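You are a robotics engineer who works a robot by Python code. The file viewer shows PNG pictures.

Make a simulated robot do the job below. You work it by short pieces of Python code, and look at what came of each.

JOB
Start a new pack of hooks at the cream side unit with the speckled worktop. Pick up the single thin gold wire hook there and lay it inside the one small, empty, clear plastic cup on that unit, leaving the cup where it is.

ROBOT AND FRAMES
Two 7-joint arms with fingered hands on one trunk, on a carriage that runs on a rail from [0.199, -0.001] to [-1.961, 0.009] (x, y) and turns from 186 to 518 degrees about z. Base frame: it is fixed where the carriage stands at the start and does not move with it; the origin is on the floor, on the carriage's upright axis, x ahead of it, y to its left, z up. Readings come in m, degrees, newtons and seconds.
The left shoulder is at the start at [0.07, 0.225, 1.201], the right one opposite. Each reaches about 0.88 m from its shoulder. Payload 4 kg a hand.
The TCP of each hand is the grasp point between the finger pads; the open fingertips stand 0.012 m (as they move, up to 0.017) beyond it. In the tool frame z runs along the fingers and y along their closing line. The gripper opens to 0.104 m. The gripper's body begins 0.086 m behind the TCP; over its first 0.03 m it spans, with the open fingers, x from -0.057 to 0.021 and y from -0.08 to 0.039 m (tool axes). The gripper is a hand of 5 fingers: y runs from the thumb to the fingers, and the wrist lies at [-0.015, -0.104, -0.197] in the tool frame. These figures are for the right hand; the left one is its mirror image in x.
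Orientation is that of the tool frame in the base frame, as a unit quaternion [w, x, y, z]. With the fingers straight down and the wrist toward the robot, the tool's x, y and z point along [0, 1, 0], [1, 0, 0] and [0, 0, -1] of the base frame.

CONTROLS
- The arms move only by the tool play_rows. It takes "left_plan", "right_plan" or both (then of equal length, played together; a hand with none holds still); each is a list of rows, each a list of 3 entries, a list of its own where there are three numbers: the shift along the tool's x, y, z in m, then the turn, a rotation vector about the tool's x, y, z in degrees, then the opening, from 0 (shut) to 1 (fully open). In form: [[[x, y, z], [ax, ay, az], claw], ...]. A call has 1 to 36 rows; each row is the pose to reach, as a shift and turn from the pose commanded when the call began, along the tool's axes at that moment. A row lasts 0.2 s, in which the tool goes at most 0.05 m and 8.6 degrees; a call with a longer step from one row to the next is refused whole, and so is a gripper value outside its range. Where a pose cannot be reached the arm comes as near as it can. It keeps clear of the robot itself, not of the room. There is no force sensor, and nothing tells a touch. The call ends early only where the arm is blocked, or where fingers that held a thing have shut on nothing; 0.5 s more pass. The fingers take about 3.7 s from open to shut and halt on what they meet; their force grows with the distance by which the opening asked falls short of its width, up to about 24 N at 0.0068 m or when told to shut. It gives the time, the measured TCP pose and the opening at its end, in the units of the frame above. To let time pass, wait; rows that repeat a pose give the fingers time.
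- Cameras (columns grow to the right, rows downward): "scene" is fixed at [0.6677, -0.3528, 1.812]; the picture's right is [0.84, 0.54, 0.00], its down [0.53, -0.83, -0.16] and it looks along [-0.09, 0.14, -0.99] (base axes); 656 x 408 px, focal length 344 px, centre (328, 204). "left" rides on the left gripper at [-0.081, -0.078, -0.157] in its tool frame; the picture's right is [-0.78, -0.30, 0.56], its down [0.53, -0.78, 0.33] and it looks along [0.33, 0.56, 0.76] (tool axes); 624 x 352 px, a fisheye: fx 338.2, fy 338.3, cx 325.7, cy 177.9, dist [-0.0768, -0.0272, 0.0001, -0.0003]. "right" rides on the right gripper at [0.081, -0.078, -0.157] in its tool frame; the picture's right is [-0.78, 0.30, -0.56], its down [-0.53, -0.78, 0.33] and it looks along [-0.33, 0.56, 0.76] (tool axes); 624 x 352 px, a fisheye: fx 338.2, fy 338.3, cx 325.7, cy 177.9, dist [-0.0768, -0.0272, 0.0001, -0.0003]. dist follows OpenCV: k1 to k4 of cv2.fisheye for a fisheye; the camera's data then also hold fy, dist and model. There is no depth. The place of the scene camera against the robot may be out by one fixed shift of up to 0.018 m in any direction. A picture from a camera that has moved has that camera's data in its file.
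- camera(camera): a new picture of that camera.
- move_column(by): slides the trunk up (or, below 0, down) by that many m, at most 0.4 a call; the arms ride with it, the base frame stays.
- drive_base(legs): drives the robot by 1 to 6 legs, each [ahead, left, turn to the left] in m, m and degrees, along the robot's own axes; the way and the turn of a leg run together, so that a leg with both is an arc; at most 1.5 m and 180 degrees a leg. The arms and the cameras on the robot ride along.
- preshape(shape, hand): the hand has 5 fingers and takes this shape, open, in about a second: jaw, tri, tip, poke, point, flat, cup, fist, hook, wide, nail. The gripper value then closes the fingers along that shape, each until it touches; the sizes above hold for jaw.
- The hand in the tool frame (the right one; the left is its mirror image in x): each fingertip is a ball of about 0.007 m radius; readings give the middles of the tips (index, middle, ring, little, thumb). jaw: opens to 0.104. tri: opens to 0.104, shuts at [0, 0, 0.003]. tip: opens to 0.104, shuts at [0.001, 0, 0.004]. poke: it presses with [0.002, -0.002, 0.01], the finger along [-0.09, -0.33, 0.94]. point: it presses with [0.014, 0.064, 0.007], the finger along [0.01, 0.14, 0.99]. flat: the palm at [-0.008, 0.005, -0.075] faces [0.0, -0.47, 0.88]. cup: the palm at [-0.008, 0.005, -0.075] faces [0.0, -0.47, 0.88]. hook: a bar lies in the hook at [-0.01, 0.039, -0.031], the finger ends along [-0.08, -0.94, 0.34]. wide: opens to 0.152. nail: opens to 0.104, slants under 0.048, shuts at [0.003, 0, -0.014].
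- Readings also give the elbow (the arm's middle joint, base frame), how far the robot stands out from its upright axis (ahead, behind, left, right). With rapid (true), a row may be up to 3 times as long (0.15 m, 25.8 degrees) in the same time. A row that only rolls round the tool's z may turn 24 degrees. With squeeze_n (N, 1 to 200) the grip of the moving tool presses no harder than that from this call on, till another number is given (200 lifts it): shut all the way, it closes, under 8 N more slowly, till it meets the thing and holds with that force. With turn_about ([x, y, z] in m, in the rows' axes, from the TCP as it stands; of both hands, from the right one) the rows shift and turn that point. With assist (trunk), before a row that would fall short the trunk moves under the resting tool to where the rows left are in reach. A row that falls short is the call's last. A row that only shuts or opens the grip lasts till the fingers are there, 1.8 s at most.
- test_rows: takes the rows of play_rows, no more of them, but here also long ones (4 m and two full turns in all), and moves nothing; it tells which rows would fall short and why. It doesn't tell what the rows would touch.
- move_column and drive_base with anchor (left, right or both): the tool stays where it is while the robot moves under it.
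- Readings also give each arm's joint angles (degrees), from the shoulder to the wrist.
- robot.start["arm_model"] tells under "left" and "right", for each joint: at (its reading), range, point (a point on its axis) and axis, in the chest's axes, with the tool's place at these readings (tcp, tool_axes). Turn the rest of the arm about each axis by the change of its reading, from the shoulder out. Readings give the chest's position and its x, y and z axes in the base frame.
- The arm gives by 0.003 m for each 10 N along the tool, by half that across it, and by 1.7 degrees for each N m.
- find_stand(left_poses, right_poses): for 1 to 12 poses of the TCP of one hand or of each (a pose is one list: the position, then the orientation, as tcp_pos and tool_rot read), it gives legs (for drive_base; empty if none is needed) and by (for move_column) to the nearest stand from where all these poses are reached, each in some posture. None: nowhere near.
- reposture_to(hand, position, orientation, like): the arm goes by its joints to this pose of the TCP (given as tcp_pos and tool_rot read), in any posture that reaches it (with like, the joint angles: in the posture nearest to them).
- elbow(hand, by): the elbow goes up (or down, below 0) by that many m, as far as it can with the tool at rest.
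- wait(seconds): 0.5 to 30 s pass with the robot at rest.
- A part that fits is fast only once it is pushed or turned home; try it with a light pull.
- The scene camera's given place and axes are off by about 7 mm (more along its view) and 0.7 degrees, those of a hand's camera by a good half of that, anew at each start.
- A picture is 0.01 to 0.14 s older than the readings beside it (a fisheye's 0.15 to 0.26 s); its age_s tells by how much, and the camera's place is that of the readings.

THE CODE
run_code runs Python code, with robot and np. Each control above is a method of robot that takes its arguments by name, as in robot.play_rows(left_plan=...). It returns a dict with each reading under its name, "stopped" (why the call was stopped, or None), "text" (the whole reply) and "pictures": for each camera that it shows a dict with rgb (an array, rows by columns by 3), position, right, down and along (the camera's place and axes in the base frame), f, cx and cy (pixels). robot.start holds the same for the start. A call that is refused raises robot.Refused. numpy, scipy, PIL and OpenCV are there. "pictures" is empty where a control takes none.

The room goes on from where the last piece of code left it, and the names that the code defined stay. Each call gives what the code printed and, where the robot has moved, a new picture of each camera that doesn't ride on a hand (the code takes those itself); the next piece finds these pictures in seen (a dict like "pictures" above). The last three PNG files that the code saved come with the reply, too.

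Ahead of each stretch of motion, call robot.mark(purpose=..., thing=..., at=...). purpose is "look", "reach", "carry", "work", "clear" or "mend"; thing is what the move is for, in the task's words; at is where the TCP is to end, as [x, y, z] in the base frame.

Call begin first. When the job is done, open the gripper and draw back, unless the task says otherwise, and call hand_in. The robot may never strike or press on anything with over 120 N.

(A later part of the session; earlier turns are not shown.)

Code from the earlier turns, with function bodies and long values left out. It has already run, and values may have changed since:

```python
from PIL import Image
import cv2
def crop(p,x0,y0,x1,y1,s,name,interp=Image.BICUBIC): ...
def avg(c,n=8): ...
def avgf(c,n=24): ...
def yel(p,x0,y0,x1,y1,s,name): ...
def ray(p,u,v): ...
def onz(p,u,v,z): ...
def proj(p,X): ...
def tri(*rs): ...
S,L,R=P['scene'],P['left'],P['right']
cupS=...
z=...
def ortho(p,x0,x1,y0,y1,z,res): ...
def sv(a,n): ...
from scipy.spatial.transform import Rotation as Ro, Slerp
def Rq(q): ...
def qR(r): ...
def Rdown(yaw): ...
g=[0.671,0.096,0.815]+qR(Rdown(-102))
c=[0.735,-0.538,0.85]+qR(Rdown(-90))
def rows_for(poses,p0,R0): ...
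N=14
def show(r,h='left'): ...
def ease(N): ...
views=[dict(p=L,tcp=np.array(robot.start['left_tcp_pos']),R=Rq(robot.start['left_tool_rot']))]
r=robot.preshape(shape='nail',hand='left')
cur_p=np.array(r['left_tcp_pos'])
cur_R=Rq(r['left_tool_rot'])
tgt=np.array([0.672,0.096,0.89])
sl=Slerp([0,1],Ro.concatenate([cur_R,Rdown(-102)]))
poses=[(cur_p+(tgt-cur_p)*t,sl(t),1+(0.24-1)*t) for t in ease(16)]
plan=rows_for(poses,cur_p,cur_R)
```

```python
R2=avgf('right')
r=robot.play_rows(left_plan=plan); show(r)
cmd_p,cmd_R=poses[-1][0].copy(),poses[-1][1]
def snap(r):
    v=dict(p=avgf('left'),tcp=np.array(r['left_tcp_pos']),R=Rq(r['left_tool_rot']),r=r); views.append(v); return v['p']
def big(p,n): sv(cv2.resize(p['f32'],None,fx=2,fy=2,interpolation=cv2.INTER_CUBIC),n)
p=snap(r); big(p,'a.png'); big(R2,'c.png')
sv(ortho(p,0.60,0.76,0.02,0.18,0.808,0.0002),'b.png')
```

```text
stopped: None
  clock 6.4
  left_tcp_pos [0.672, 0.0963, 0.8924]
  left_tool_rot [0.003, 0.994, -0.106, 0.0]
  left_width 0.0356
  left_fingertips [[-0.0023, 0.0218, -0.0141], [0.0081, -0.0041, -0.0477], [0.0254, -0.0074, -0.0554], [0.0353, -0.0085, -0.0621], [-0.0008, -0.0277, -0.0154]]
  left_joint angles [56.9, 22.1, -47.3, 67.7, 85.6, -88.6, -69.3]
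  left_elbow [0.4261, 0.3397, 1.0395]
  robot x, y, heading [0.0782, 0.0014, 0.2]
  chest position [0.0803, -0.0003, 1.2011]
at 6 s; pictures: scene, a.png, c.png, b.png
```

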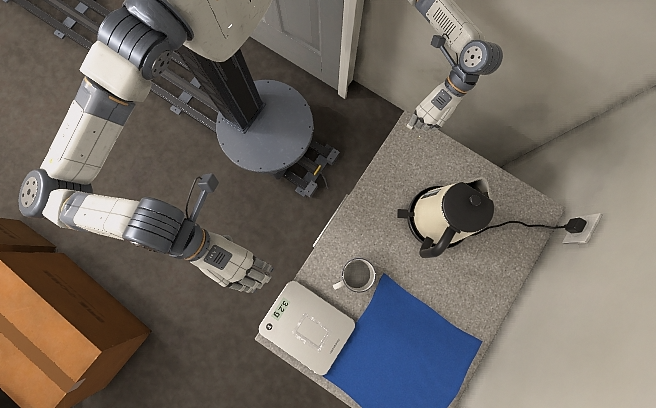

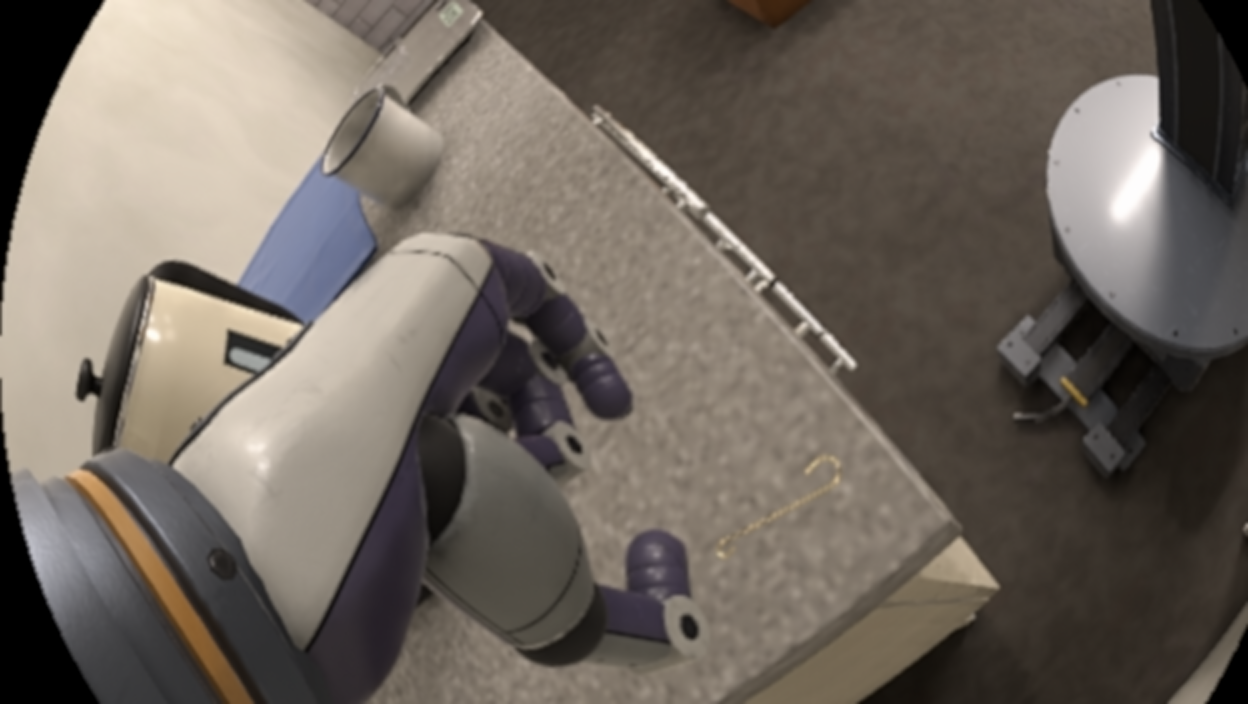

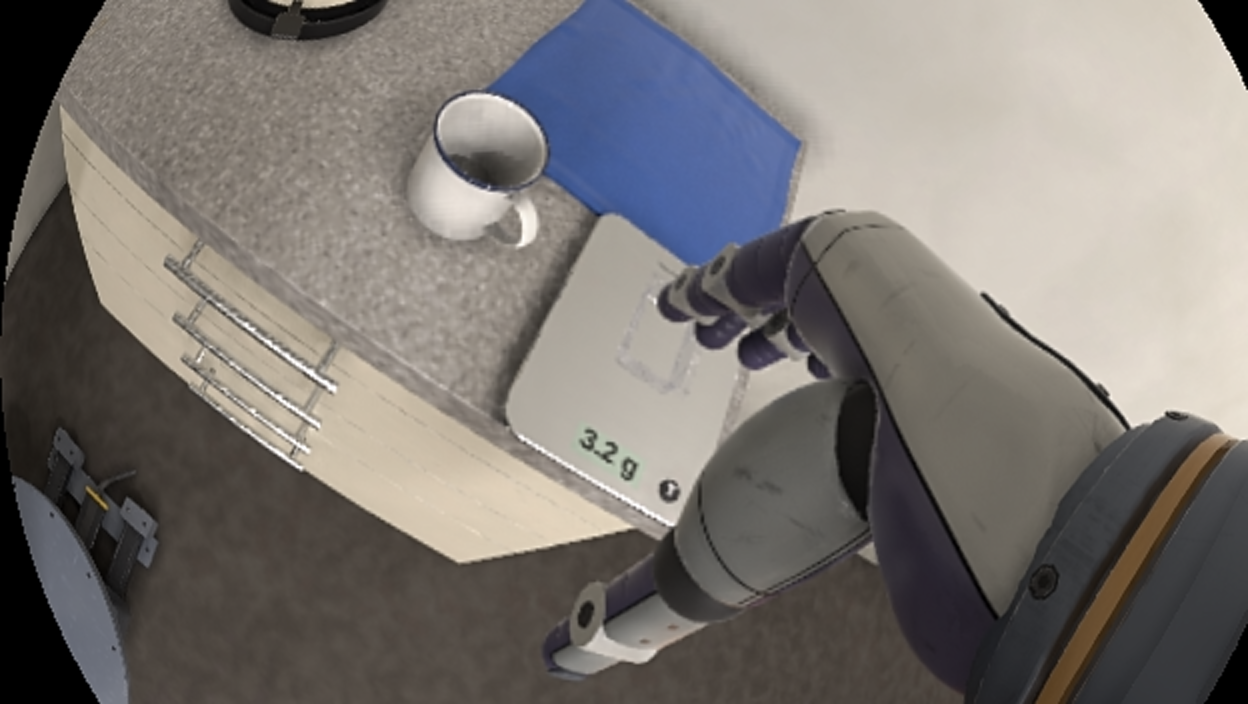

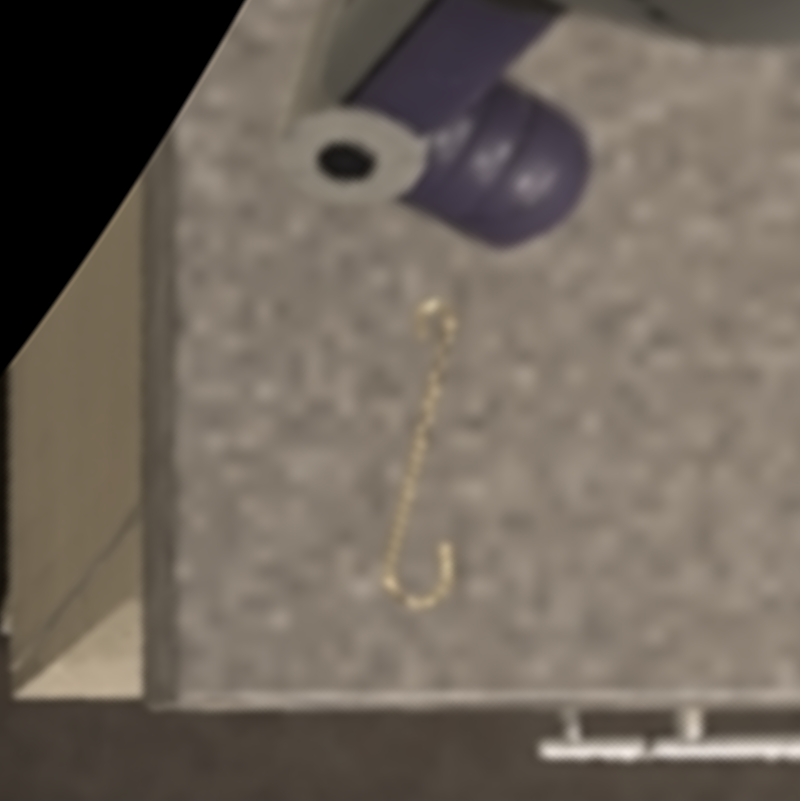

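```python
from scipy.optimize import least_squares
from scipy.ndimage import gaussian_filter as gf
def matches(pa,pb,z=0.808,box=(0.62,0.86,-0.30,0.14),res=0.0007,w=20,s=14,thr=0.7):
    x0,x1,y0,y1=box
    A=ortho(pa,*box,z,res).mean(2);B=ortho(pb,*box,z,res).mean(2)
    A0,B0=A,B
    A=gf(A,1.5)-gf(A,7);B=gf(B,1.5)-gf(B,7)
    out=[]
    for i in range(w+s,A.shape[0]-w-s,20):
        for j in range(w+s,A.shape[1]-w-s,20):
            t=A[i-w:i+w+1,j-w:j+w+1];b=B[i-w-s:i+w+s+1,j-w-s:j+w+s+1]
            if np.ptp(A0[i-w:i+w+1,j-w:j+w+1])>60 or np.ptp(B0[i-w:i+w+1,j-w:j+w+1])>60 or t.std()<0.8: continue
            m=cv2.matchTemplate(b,t,cv2.TM_CCOEFF_NORMED)
            k,l=np.unravel_index(m.argmax(),m.shape)
            if m.max()<thr or k in(0,2*s) or l in(0,2*s): continue
            dk=0.5*(m[k-1,l]-m[k+1,l])/(m[k-1,l]-2*m[k,l]+m[k+1,l]);dl=0.5*(m[k,l-1]-m[k,l+1])/(m[k,l-1]-2*m[k,l]+m[k,l+1])
            Xa=[x1-i*res,y1-j*res,z];Xb=[x1-(i+k-s+dk)*res,y1-(j+l-s+dl)*res,z]
            out.append((proj(pa,Xa),proj(pb,Xb),np.array(Xb)-Xa,Xa))
    return out
M={}
for a,b in [(0,1),(0,2),(1,2)]:
    M[a,b]=matches(views[a]['p'],views[b]['p'])
    d=np.array([m[2] for m in M[a,b]]);print(a,b,len(d),np.median(d,0),d.std(0))
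def adj(p,x,extra=None):
    C=np.c_[p['right'],p['down'],p['along']]
    C2=C@Ro.from_rotvec(x[:3]).as_matrix(); pos=p['position']+C@x[3:6]
    if extra is not None:
        C2=Ro.from_rotvec(extra[:3]).as_matrix()@C2; pos=pos+extra[3:]
    q=dict(p);q['right'],q['down'],q['along']=C2.T;q['position']=pos;return q
def camrays(p,uv):
    K=np.array([[p['f'],0,p['cx']],[0,p['fy'],p['cy']],[0,0,1]])
    xy=cv2.fisheye.undistortPoints(np.array(uv,float)[None],K,np.array(p['dist'],float))[0]
    return np.c_[xy,np.ones(len(xy))]
def hit(q,c,z):
    d=c@np.array([q['right'],q['down'],q['along']]);return q['position']+d*((z-q['position'][2])/d[:,2])[:,None]
def bundle(M,tips=()):
    CR={k:(camrays(L,[m[0] for m in v]),camrays(L,[m[1] for m in v])) for k,v in M.items() if len(v)}
    n=len(views)
    def f(x):
        qs=[adj(v['p'],x[1:7],x[7+6*i:13+6*i]) for i,v in enumerate(views)]
        res=[]
        for (a,b),(ca,cb) in CR.items():
            e=((hit(qs[a],ca,x[0])-hit(qs[b],cb,x[0]))[:,:2]/0.0004).ravel()
            res.append(np.sign(e)*np.sqrt(np.log1p(e**2)))
        for i,Xt,uv in tips:
            v=views[i];res.append((proj(adj(v['p'],x[1:7]),v['tcp']+v['R'].apply(Xt))-uv)/1.5)
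        res+= [x[1:4]/0.006,x[4:7]/0.004,(x[7:].reshape(-1,6)/np.array([.0015]*3+[.0006]*3)).ravel()]
        return np.concatenate(res)
    s=least_squares(f,np.r_[0.808,np.zeros(6+6*n)],x_scale=0.001)
    sd=np.sqrt(np.diag(np.linalg.inv(s.jac.T@s.jac)))
    print('z',s.x[0],sd[0],'mount',s.x[1:7],sd[1:7],'rms',np.sqrt(np.mean(s.fun**2)));print(s.x[7:].reshape(-1,6))
    return s.x
X=bundle(M)
v=views[2];im=v['p']['rgb'].copy();s=6
im=cv2.resize(im[160:340,250:430],None,fx=s,fy=s,interpolation=cv2.INTER_CUBIC)
for q,col in [(v['p'],(255,0,0)),(adj(v['p'],X[1:7]),(0,255,0))]:
    for t in (0,4):
        W=v['tcp']+v['R'].apply(v['r']['left_fingertips'][t]);uv=proj(q,W);rad=338*0.007/np.linalg.norm(W-q['position'])
        cv2.circle(im,(int((uv[0]-250+.5)*s),int((uv[1]-160+.5)*s)),int(rad*s),col,1)
sv(im,'a.png')
rr=robot.camera(camera='left');print(rr['text'])
```

```text
0 1 321 [-0.0008 -0.0004  0.    ] [0.0005 0.0004 0.    ]
0 2 103 [-0.0014  0.0048  0.    ] [0.0005 0.0019 0.    ]
1 2 100 [-0.0008  0.0048  0.    ] [0.0005 0.0015 0.    ]
z 0.799069534726047 0.00430908906165846 mount [ 0.0025  0.0045  0.0009  0.0016  0.0017 -0.0018] [0.003  0.002  0.004  0.0024 0.0017 0.0031] rms 0.24274667740966485
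[[ 0.0013  0.0005  0.0005 -0.0008 -0.0005 -0.0008]
 [-0.0008 -0.0001  0.0007  0.0008  0.0005  0.0003]
 [-0.0002  0.0007 -0.0014  0.      0.      0.0005]]
taken
at 6 s; pictures: a.png
```

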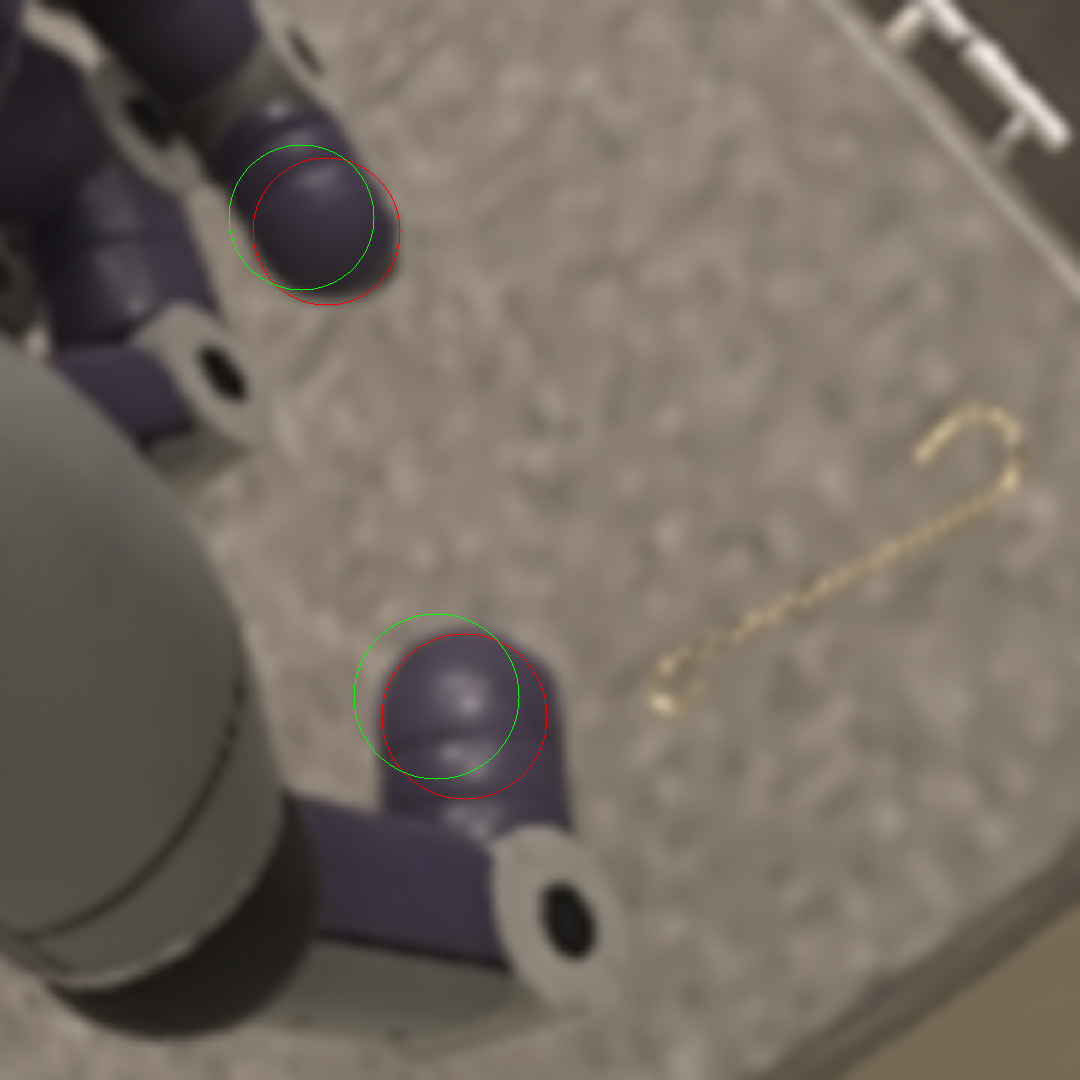

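```python
ft=views[2]['r']['left_fingertips']
TIPS=[(2,ft[0],np.array([303.2,196.5])),(2,ft[4],np.array([327.3,278.2]))]
X=bundle(M,TIPS)
print({k:v for k,v in rr.items() if k!='pictures'})
for v in views:
    print(v['R'].inv().apply(v['p']['position']-v['tcp']), v['R'].inv().apply(v['p']['along']), v['R'].inv().apply(v['p']['right']))
hk=[(250+x/6-.5,160+y/6-.5) for x,y in [(655,705),(700,655),(1005,490),(1015,425),(922,457)]]
print([onz(adj(views[2]['p'],X[1:7]),u,v,X[0]) for u,v in hk])
for z in (0.8,0.804,0.808): print(z,[onz(views[2]['p'],u,v,z) for u,v in hk])
for a,b in [(R,R2),(R2,views[1]['p']),(R2,views[2]['p']),(S,views[1]['p'])]:
    for z in (0.8,0.808):
        m=matches(a,b,z=z,thr=0.55,s=22)
        if m: d=np.array([k[2] for k in m]);print(z,len(d),np.median(d,0),d.std(0))
```

```text
z 0.8027870937919653 0.0013313358138849606 mount [ 0.0024  0.0045  0.0005 -0.0005  0.0005 -0.0035] [0.0028 0.002  0.0037 0.0006 0.0009 0.0015] rms 0.24796273859332602
[[ 0.0011  0.0006  0.0005 -0.0008 -0.0006 -0.0008]
 [-0.0011  0.0001  0.0007  0.0007  0.0004  0.0002]
 [-0.0004  0.0005 -0.0013  0.0001  0.0002  0.0007]]
{'stopped': None, 'text': 'taken', 'taken': ''}
[-0.0808 -0.0757 -0.1572] [0.3343 0.5554 0.7614] [-0.776  -0.2962  0.5568]
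[-0.0825 -0.0794 -0.1571] [0.3356 0.5559 0.7604] [-0.7742 -0.2971  0.5589]
[-0.0813 -0.078  -0.1561] [0.3335 0.5525 0.7638] [-0.7768 -0.298   0.5547]
[array([0.7014, 0.0928, 0.8028]), array([0.6919, 0.0913, 0.8028]), array([0.6447, 0.1023, 0.8028]), array([0.6384, 0.0963, 0.8028]), array([0.6508, 0.0907, 0.8028])]
0.8 [array([0.7029, 0.0902, 0.8   ]), array([0.6934, 0.0887, 0.8   ]), array([0.646 , 0.0996, 0.8   ]), array([0.6397, 0.0936, 0.8   ]), array([0.6521, 0.088 , 0.8   ])]
0.804 [array([0.7014, 0.0918, 0.804 ]), array([0.692 , 0.0903, 0.804 ]), array([0.6454, 0.1011, 0.804 ]), array([0.6392, 0.0952, 0.804 ]), array([0.6514, 0.0897, 0.804 ])]
0.808 [array([0.6999, 0.0934, 0.808 ]), array([0.6907, 0.092 , 0.808 ]), array([0.6448, 0.1026, 0.808 ]), array([0.6387, 0.0968, 0.808 ]), array([0.6507, 0.0913, 0.808 ])]
0.8 167 [-0.0036 -0.0037  0.    ] [0.0002 0.0004 0.    ]
0.808 150 [-0.0021 -0.0037  0.    ] [0.0002 0.0004 0.    ]
0.8 221 [-0.0008  0.0033  0.    ] [0.0002 0.0004 0.    ]
0.808 207 [0.003  0.0086 0.    ] [0.0003 0.0005 0.    ]
0.8 86 [-0.0003 -0.0022  0.    ] [0.0006 0.001  0.    ]
0.808 78 [0.002  0.0131 0.    ] [0.0007 0.0034 0.    ]
0.8 85 [-0.0002 -0.0111  0.    ] [0.002 0.003 0.   ]
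0.808 92 [-0.0013 -0.0088  0.    ] [0.0022 0.0041 0.    ]
at 6 s; pictures: none, as the robot has not moved
```

```python
Rg=Rdown(-103)
G=np.array([0.667,0.097,0.802])
tcpG=G-Rg.apply([-0.0025,-0.001,0]); print(tcpG)
def go(tgt,Rt,w0,w1,N,**kw):
    global cmd_p,cmd_R
    sl=Slerp([0,1],Ro.concatenate([cmd_R,Rt])); tgt=np.array(tgt,float)
    poses=[(cmd_p+(tgt-cmd_p)*t,sl(min(t,1)),w0+(w1-w0)*min(t,1)) for t in ease(N)]
    r=robot.play_rows(left_plan=rows_for(poses,cmd_p,cmd_R),**kw)
    cmd_p,cmd_R=tgt,Rt
    return r
robot.mark(purpose='reach',thing='thin gold wire hook',at=[float(tcpG[0]),float(tcpG[1]),0.795])
r=go([tcpG[0],tcpG[1],0.809],Rg,0.24,0.115,7); show(r)
p=snap(r); big(p,'a.png')
def tipview(v,name,x0=270,y0=170,x1=400,y1=300,s=8,q=None):
    im=cv2.resize(v['p']['rgb'][y0:y1,x0:x1],None,fx=s,fy=s,interpolation=cv2.INTER_CUBIC)
    q=adj(v['p'],X[1:7])
    for t in (0,4):
        W=v['tcp']+v['R'].apply(v['r']['left_fingertips'][t]);uv=proj(q,W);rad=338*0.007/np.linalg.norm(W-q['position'])
        print('tip',t,W)
        cv2.circle(im,(int((uv[0]-x0+.5)*s),int((uv[1]-y0+.5)*s)),int(rad*s),(0,255,0),1)
        uv=proj(q,[W[0],W[1],X[0]]);cv2.circle(im,(int((uv[0]-x0+.5)*s),int((uv[1]-y0+.5)*s)),4,(255,0,0),1)
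    sv(im,name)
tipview(views[-1],'b.png')
```

```text
[0.6692 0.0955 0.802 ]
stopped: None
  clock 8.4
  left_tcp_pos [0.6699, 0.0958, 0.8086]
  left_tool_rot [-0.001, 0.993, -0.114, 0.002]
  left_width 0.0123
  left_fingertips [[-0.0021, 0.0127, -0.0145], [0.0081, -0.0041, -0.0477], [0.0254, -0.0074, -0.0554], [0.0353, -0.0085, -0.0621], [-0.002, -0.0138, -0.0152]]
  left_joint angles [51.9, 19.6, -48.8, 60.5, 82.7, -83.1, -78.0]
  left_elbow [0.4113, 0.323, 1.0082]
  robot x, y, heading [0.0782, 0.0014, 0.2]
  chest position [0.0803, -0.0002, 1.2011]
tip 0 [0.6649 0.0839 0.8231]
tip 4 [0.671  0.1097 0.8238]
at 8 s; pictures: scene, a.png, b.png
```

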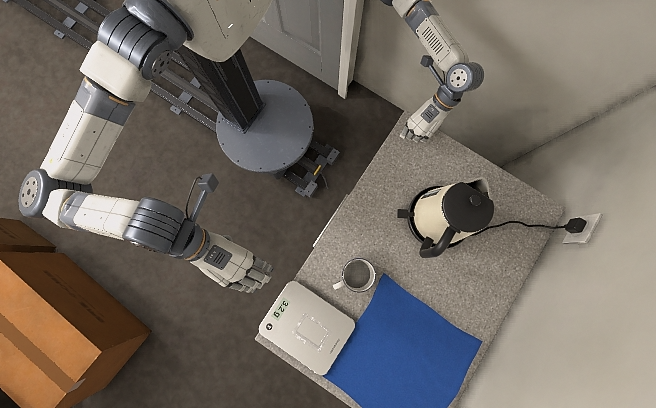

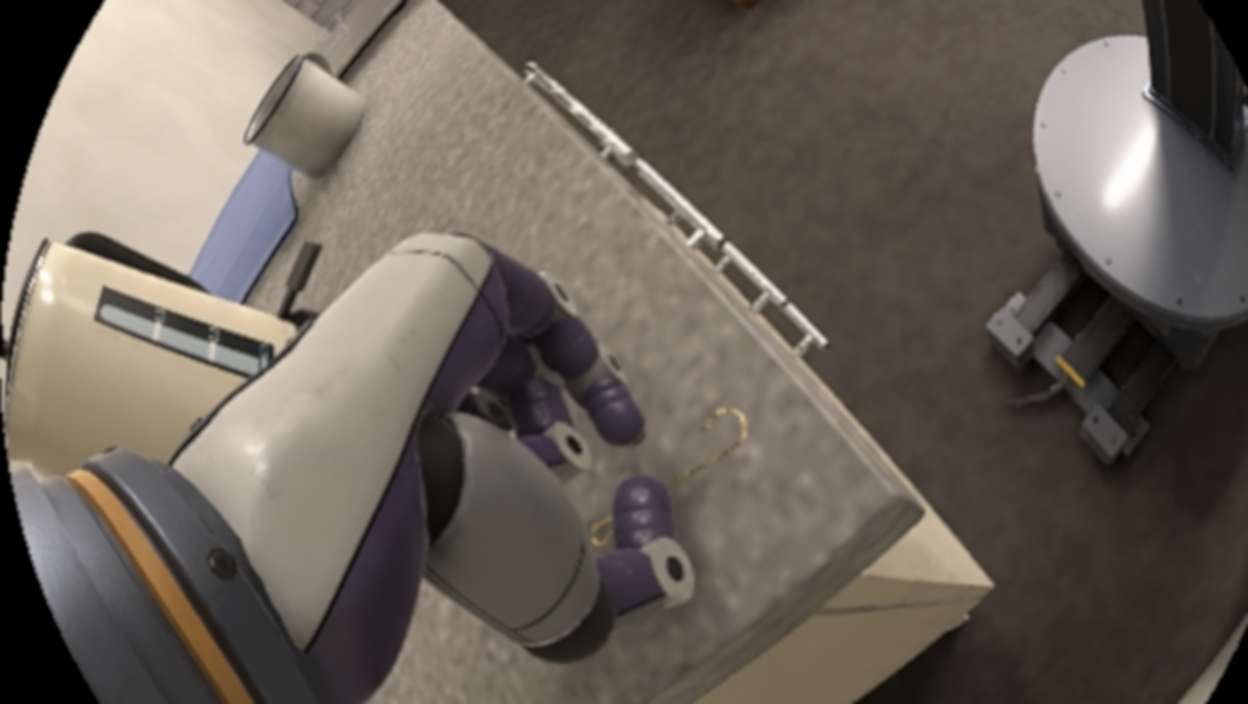

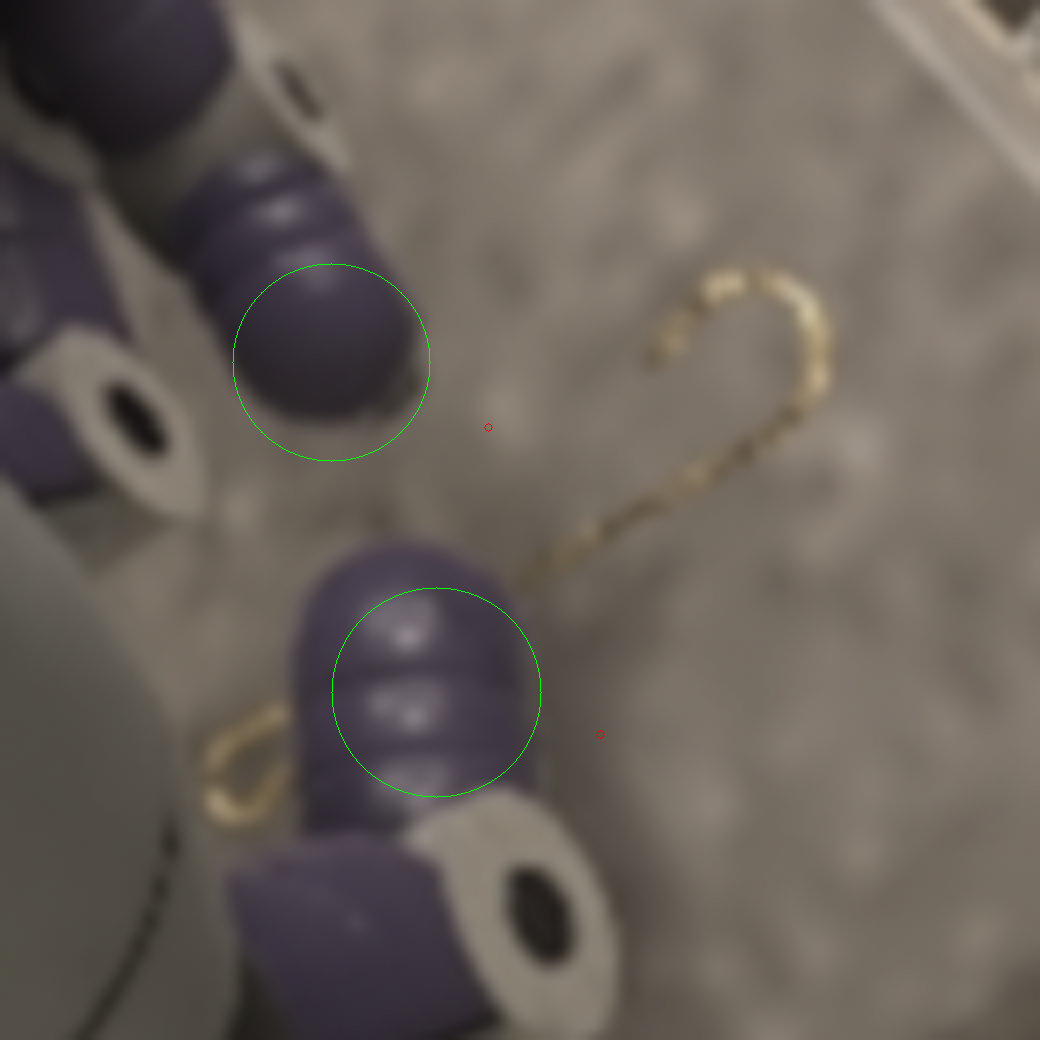

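```python
for v in views:
    print(v['R'].inv().apply(v['p']['position']-v['tcp']), v['R'].inv().apply(v['p']['along']), v['R'].inv().apply(v['p']['right']))
Cm=Ro.concatenate([v['R'].inv()*Ro.from_matrix(np.c_[v['p']['right'],v['p']['down'],v['p']['along']]) for v in views]).mean()
print(Cm.as_matrix().T)
tm=np.array([-0.081,-0.078,-0.157])
def fixview(v):
    p=v['p'];Rc=Ro.from_matrix(np.c_[p['right'],p['down'],p['along']]);v['R']=Rc*Cm.inv();v['tcp']=p['position']-v['R'].apply(tm);print(v['tcp'],np.array(qR(v['R'])))
for v in views: fixview(v)
for a,b in [(2,3),(1,3),(0,3)]:
    M[a,b]=matches(views[a]['p'],views[b]['p'],z=0.802,res=0.0005,box=(0.615,0.8,-0.2,0.145))
    d=np.array([m[2] for m in M[a,b]]);print(a,b,len(d),np.median(d,0),d.std(0))
ft=views[3]['r']['left_fingertips']
TIPS=[(3,ft[0],np.array([270+320/8-.5,170+327/8-.5])),(3,ft[4],np.array([270+405/8-.5,170+648/8-.5]))]
X=bundle(M,TIPS)
tipview(views[3],'b.png')
tipview(views[1],'a.png',270,130,400,352,5)
hk3=[(270+x/8-.5,170+y/8-.5) for x,y in [(215,805),(280,712),(560,555),(790,420),(810,305),(660,355)]]
print([onz(adj(views[3]['p'],X[1:7]),u,v,X[0]) for u,v in hk3])
```

```text
[-0.0808 -0.0757 -0.1572] [0.3343 0.5554 0.7614] [-0.776  -0.2962  0.5568]
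[-0.0825 -0.0794 -0.1571] [0.3356 0.5559 0.7604] [-0.7742 -0.2971  0.5589]
[-0.0813 -0.078  -0.1561] [0.3335 0.5525 0.7638] [-0.7768 -0.298   0.5547]
[-0.0812 -0.0768 -0.1583] [0.3327 0.5568 0.7611] [-0.7765 -0.2962  0.5562]
[[-0.7759 -0.2969  0.5567]
 [ 0.5352 -0.7769  0.3316]
 [ 0.334   0.5552  0.7617]]
[ 0.6258 -0.0034  1.0856] [-0.0002 -0.7069 -0.7073  0.0008]
[ 0.7044 -0.0041  1.0845] [ 0.0007 -0.7069 -0.7073 -0.0002]
[0.6717 0.0969 0.8912] [-0.0014 -0.9944  0.1057  0.0005]
[0.6692 0.0944 0.81  ] [ 0.0001 -0.9934  0.1143 -0.0012]
2 3 126 [ 0.0002 -0.0004  0.    ] [0.0002 0.0003 0.    ]
1 3 152 [ 0.0005 -0.0031  0.    ] [0.0005 0.0005 0.    ]
0 3 165 [-0.0012 -0.0034  0.    ] [0.0004 0.0005 0.    ]
z 0.801316098761283 0.0011395343118793914 mount [ 0.0031  0.0065  0.0036  0.0002  0.0009 -0.0048] [0.0027 0.0018 0.0036 0.0006 0.0008 0.0013] rms 0.3176005668142418
[[ 0.0022  0.0002  0.0006 -0.0007 -0.0005 -0.0008]
 [ 0.0001 -0.0004  0.0007  0.0011  0.0003  0.0002]
 [-0.001   0.001  -0.0012  0.0001 -0.0002  0.0003]
 [ 0.0017  0.002  -0.0011 -0.0005  0.0004  0.0003]]
tip 0 [0.6642 0.0825 0.8244]
tip 4 [0.6703 0.1083 0.8252]
tip 0 [ 0.7633 -0.0038  1.0811]
tip 4 [ 0.6456 -0.0041  1.0825]
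[array([0.702 , 0.0922, 0.8013]), array([0.6927, 0.0899, 0.8013]), array([0.6658, 0.0967, 0.8013]), array([0.6455, 0.1017, 0.8013]), array([0.6391, 0.096 , 0.8013]), array([0.6504, 0.0901, 0.8013])]
at 8 s; pictures: b.png, a.png
```

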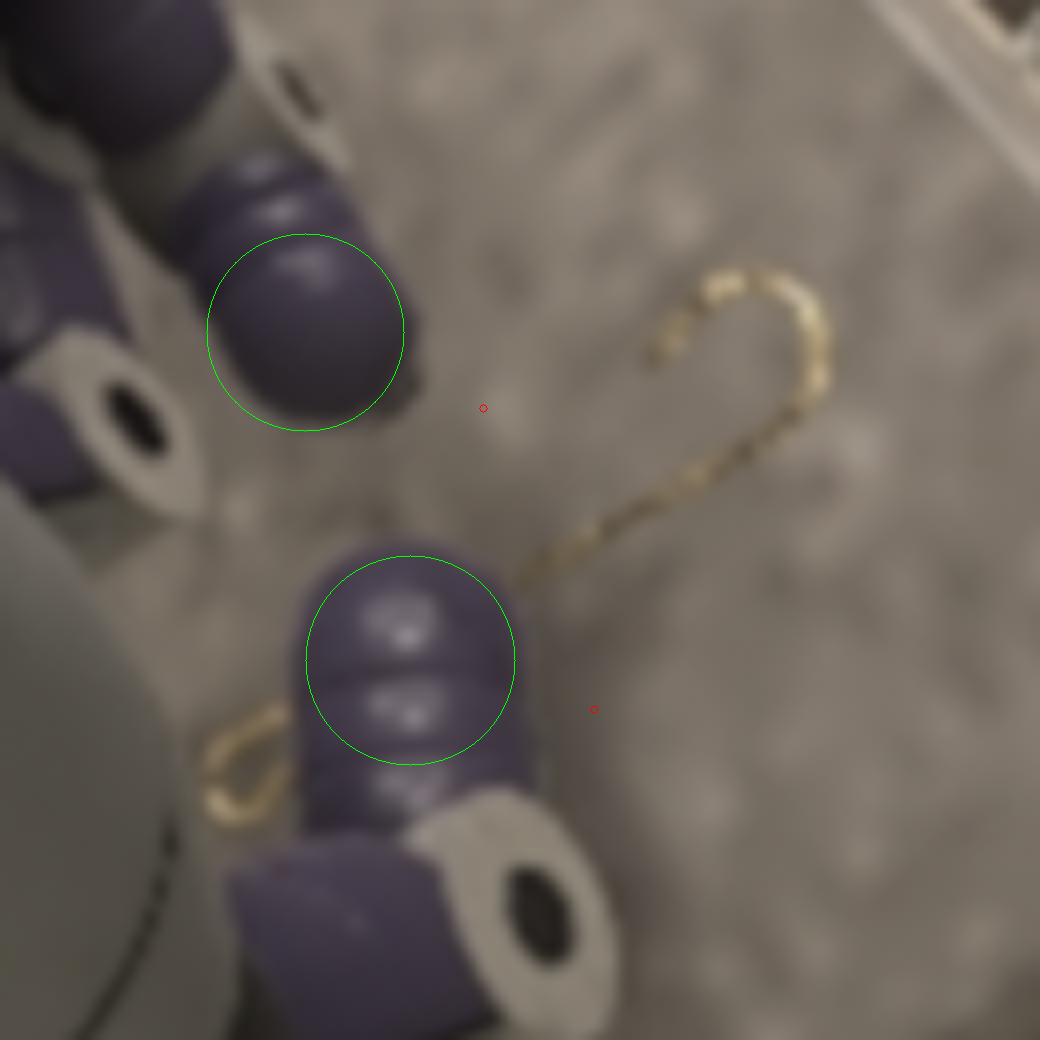

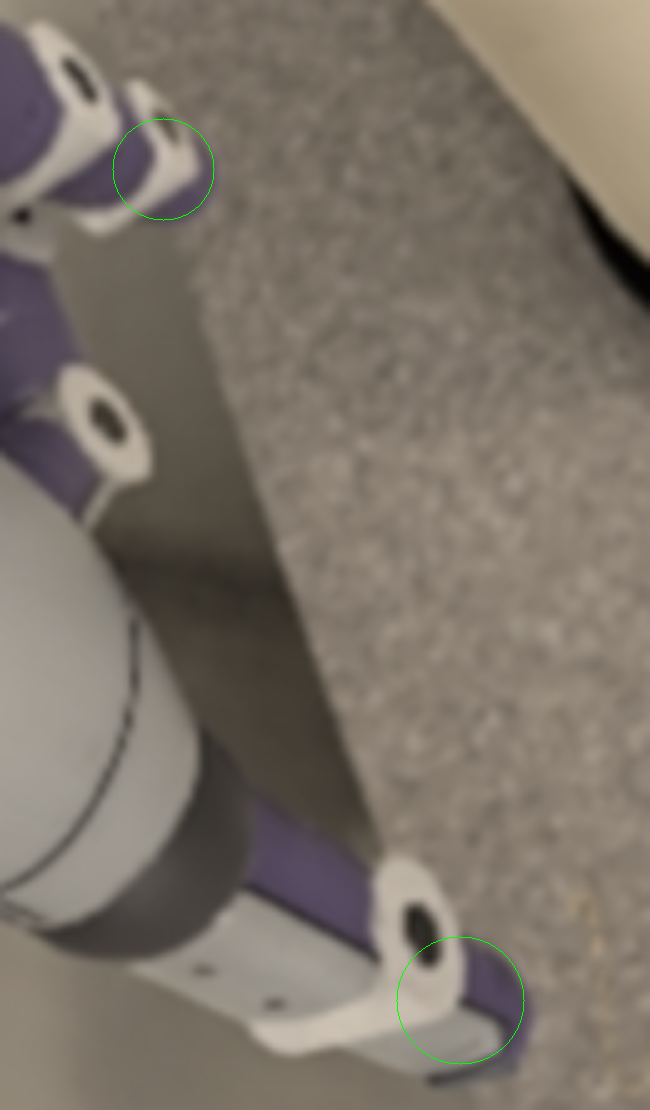

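```python
r=go(cmd_p+np.array([0,0.0006,-0.016]),Rg,0.115,0.115,4); show(r)
p=snap(r); fixview(views[-1]); tipview(views[-1],'b.png')
def relpose(i,j,z=None,**kw):
    z=X[0] if z is None else z
    m=matches(views[i]['p'],views[j]['p'],z=z,res=0.0005,box=(0.615,0.8,-0.2,0.145))
    qa=adj(views[i]['p'],X[1:7]);A=hit(qa,camrays(L,[k[0] for k in m]),z);cb=camrays(L,[k[1] for k in m])
    s=least_squares(lambda e:((hit(adj(views[j]['p'],X[1:7],e),cb,z)-A)[:,:2]/0.0003).ravel(),np.zeros(6),loss='cauchy',x_scale=0.001)
    e=s.x;pc=views[j]['p']['position'];t=pc+e[3:]+Ro.from_rotvec(e[:3]).apply(views[j]['tcp']-pc)
    print(len(m),'corr',e,'tcp by picture',t,'moved',t-views[i]['tcp'])
relpose(3,4)
```

```text
stopped: None
  clock 9.5
  left_tcp_pos [0.6697, 0.0959, 0.7936]
  left_tool_rot [-0.001, 0.993, -0.114, 0.002]
  left_width 0.0128
  left_fingertips [[-0.0021, 0.0127, -0.0145], [0.0081, -0.0041, -0.0477], [0.0254, -0.0074, -0.0554], [0.0353, -0.0085, -0.0621], [-0.002, -0.0138, -0.0152]]
  left_joint angles [51.2, 18.8, -48.9, 58.1, 82.3, -81.9, -80.1]
  left_elbow [0.4137, 0.3214, 1.0058]
  robot x, y, heading [0.0782, 0.0014, 0.2]
  chest position [0.0803, -0.0004, 1.2011]
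[0.6693 0.0962 0.7932] [ 0.0006 -0.9934  0.1143 -0.0016]
tip 0 [0.6643 0.0843 0.8077]
tip 4 [0.6704 0.1101 0.8084]
59 corr [-0.001  -0.0006  0.0015  0.001  -0.001   0.0026] tcp by picture [0.6705 0.0952 0.7959] moved [ 0.0013  0.0007 -0.014 ]
at 10 s; pictures: scene, b.png
```

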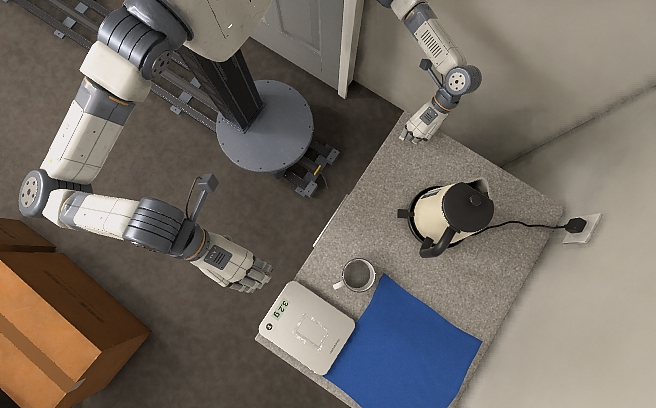

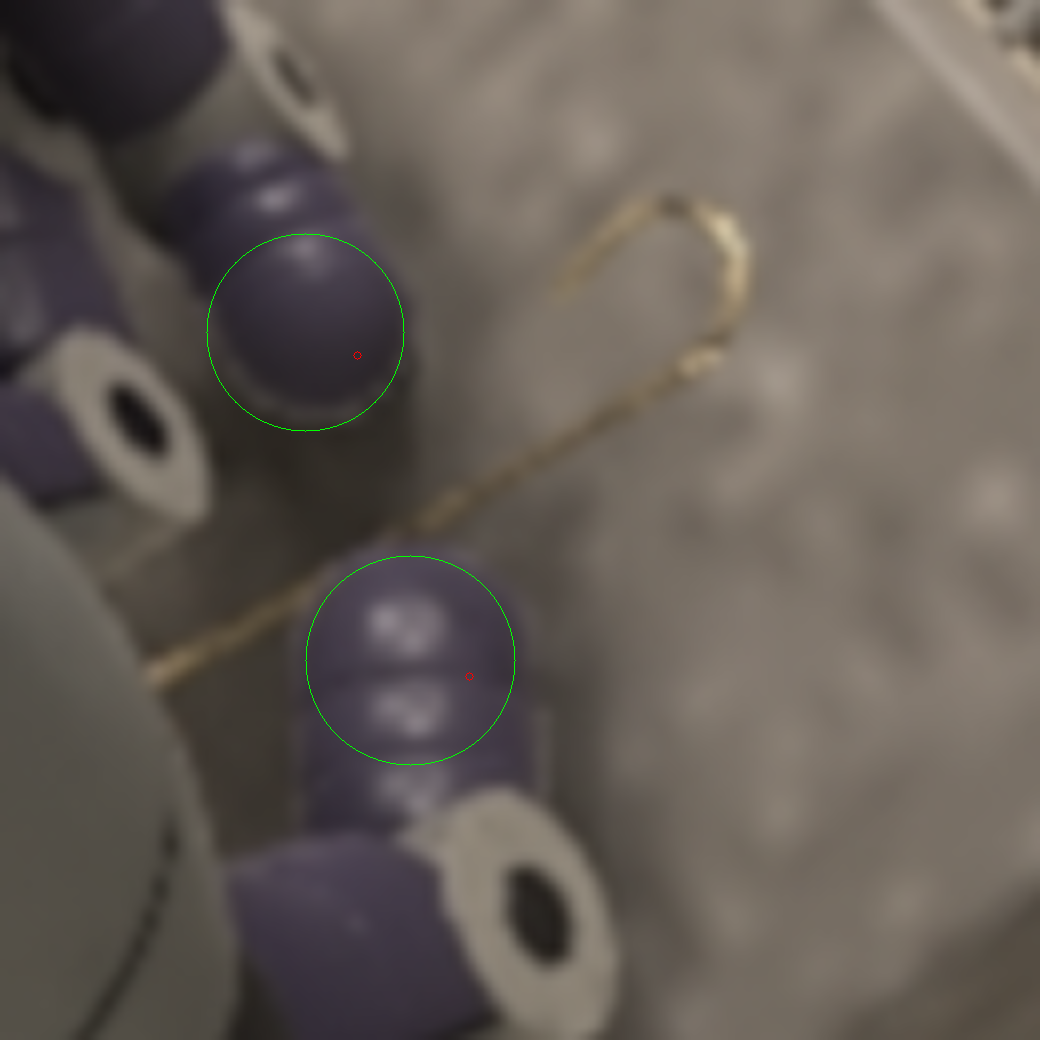

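```python
r=robot.play_rows(left_plan=[[[0,0,0.0005],[0,0,0],0.0],[[0,0,0.0005],[0,0,0],0.0]],squeeze_n=5); show(r)
cmd_p=cmd_p+np.array([0,0,-0.0005])
p=snap(r); fixview(views[-1]); tipview(views[-1],'a.png'); print(r['text'])
```

```text
stopped: None
  clock 11.1
  left_tcp_pos [0.6695, 0.0959, 0.7932]
  left_tool_rot [-0.001, 0.993, -0.114, 0.002]
  left_width 0.0
  left_fingertips [[-0.0055, 0.004, -0.0139], [0.0087, -0.0043, -0.0508], [0.0244, -0.0073, -0.058], [0.0358, -0.008, -0.0664], [-0.0028, -0.0067, -0.0152]]
  left_joint angles [51.2, 18.8, -48.9, 58.1, 82.2, -81.9, -80.1]
  left_elbow [0.4137, 0.3221, 1.007]
  robot x, y, heading [0.0782, 0.0014, 0.2]
  chest position [0.0802, -0.0004, 1.2011]
[0.6691 0.0961 0.7928] [ 0.001  -0.9934  0.1144 -0.0015]
tip 0 [0.6627 0.0934 0.8067]
tip 4 [0.6678 0.1032 0.808 ]
clock: 11.1
left_tcp_pos: [0.6695, 0.0959, 0.7932]
left_tool_rot: [-0.001, 0.993, -0.114, 0.002]
left_width: 0.0
left_shape: nail
left_fingertips: [[-0.0055, 0.004, -0.0139], [0.0087, -0.0043, -0.0508], [0.0244, -0.0073, -0.058], [0.0358, -0.008, -0.0664], [-0.0028, -0.0067, -0.0152]]
left_joint angles: [51.2, 18.8, -48.9, 58.1, 82.2, -81.9, -80.1]
left_elbow: [0.4137, 0.3221, 1.007]
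right_tcp_pos: [0.5148, -0.4487, 1.06]
right_tool_rot: [0.0, 0.706, 0.708, 0.0]
right_width: 0.1035
right_shape: jaw
right_fingertips: [[0.0063, 0.0578, 0.0026], [-0.0106, 0.0591, 0.0044], [-0.0278, 0.059, 0.0005], [-0.0432, 0.057, -0.0188], [-0.0006, -0.0592, 0.0013]]
right_joint angles: [-15.9, 72.2, 39.2, 121.5, 73.0, -83.1, 19.6]
right_elbow: [0.1384, -0.5522, 1.1079]
left joints allow a turn about the tool's z of: [50.0, -190.0]
trunk travel left (down, up): [-0.696, 0.244]
robot x, y, heading: [0.0782, 0.0014, 0.2]
stands out: [0.679, 2.262, 0.4, 0.623]
chest position: [0.0802, -0.0004, 1.2011]
chest axes: [[1.0, 0.0001, 0.0001], [-0.0001, 1.0, 0.0], [-0.0001, 0.0, 1.0]]
at 11 s; pictures: scene, a.png
```

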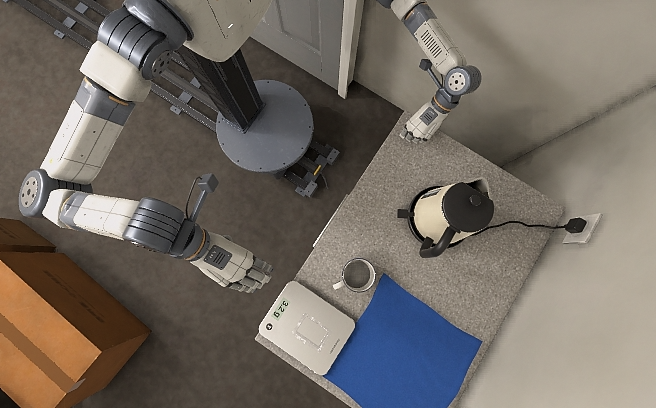

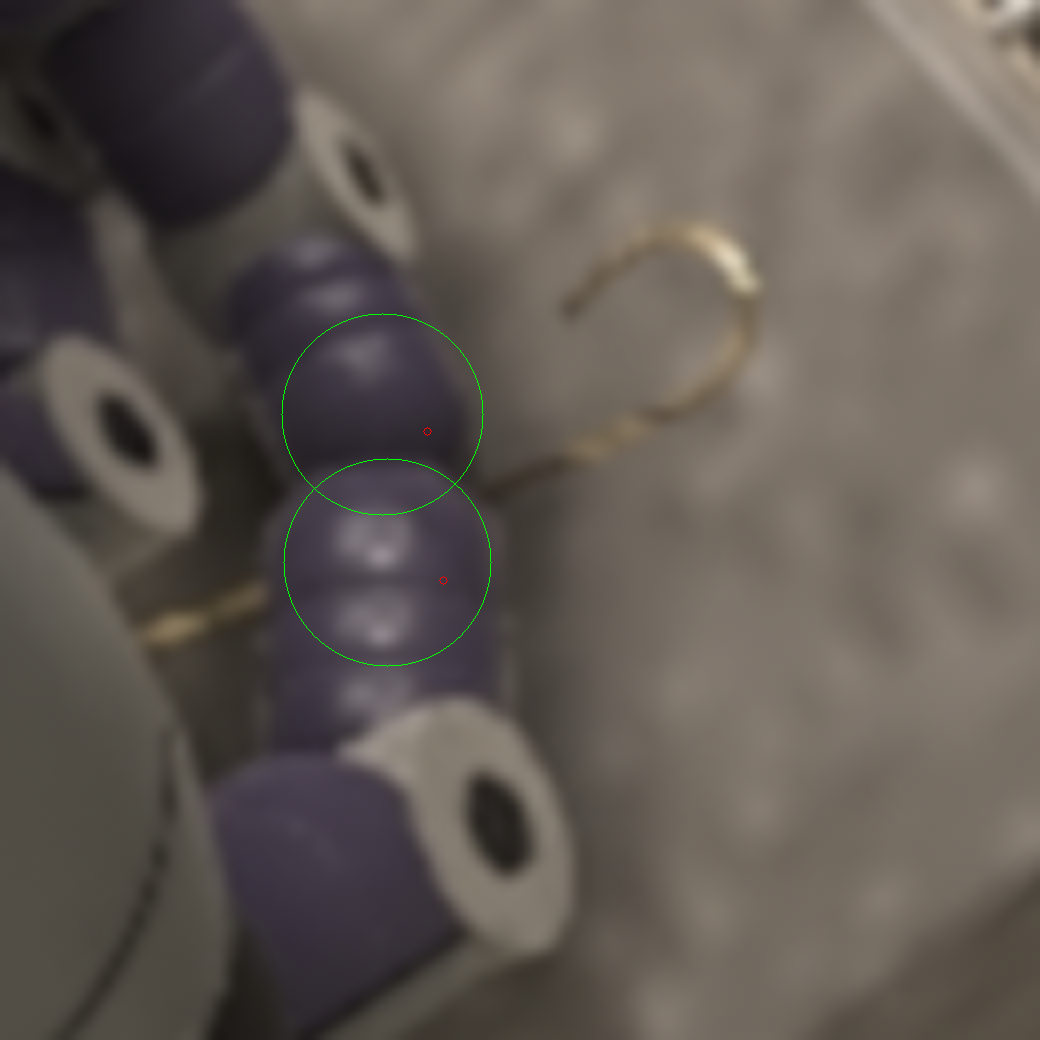

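```python
robot.mark(purpose='carry',thing='thin gold wire hook',at=[float(cmd_p[0]),float(cmd_p[1]),float(cmd_p[2]+0.036)])
r=robot.play_rows(left_plan=[[[0,0,-d],[0,0,0],0.0] for d in (0.004,0.012,0.020,0.028,0.036)]); show(r)
cmd_p=cmd_p+np.array([0,0,0.036])
p=snap(r); fixview(views[-1]); tipview(views[-1],'a.png'); big(p,'b.png')
```

```text
stopped: None
  clock 12.6
  left_tcp_pos [0.6683, 0.0969, 0.8284]
  left_tool_rot [-0.002, 0.993, -0.114, 0.002]
  left_width 0.0
  left_fingertips [[-0.0043, 0.0036, -0.0135], [0.0069, -0.004, -0.0536], [0.0249, -0.0056, -0.0623], [0.0371, -0.0068, -0.0668], [-0.002, -0.0082, -0.015]]
  left_joint angles [53.3, 21.0, -49.6, 63.1, 84.2, -83.9, -75.7]
  left_elbow [0.4186, 0.3337, 1.0188]
  robot x, y, heading [0.0782, 0.0014, 0.2]
  chest position [0.0804, -0.0004, 1.2003]
[0.6684 0.0962 0.8275] [ 0.0009 -0.9935  0.1135 -0.0015]
tip 0 [0.6634 0.0936 0.8409]
tip 4 [0.6683 0.1046 0.8425]
at 13 s; pictures: scene, a.png, b.png
```

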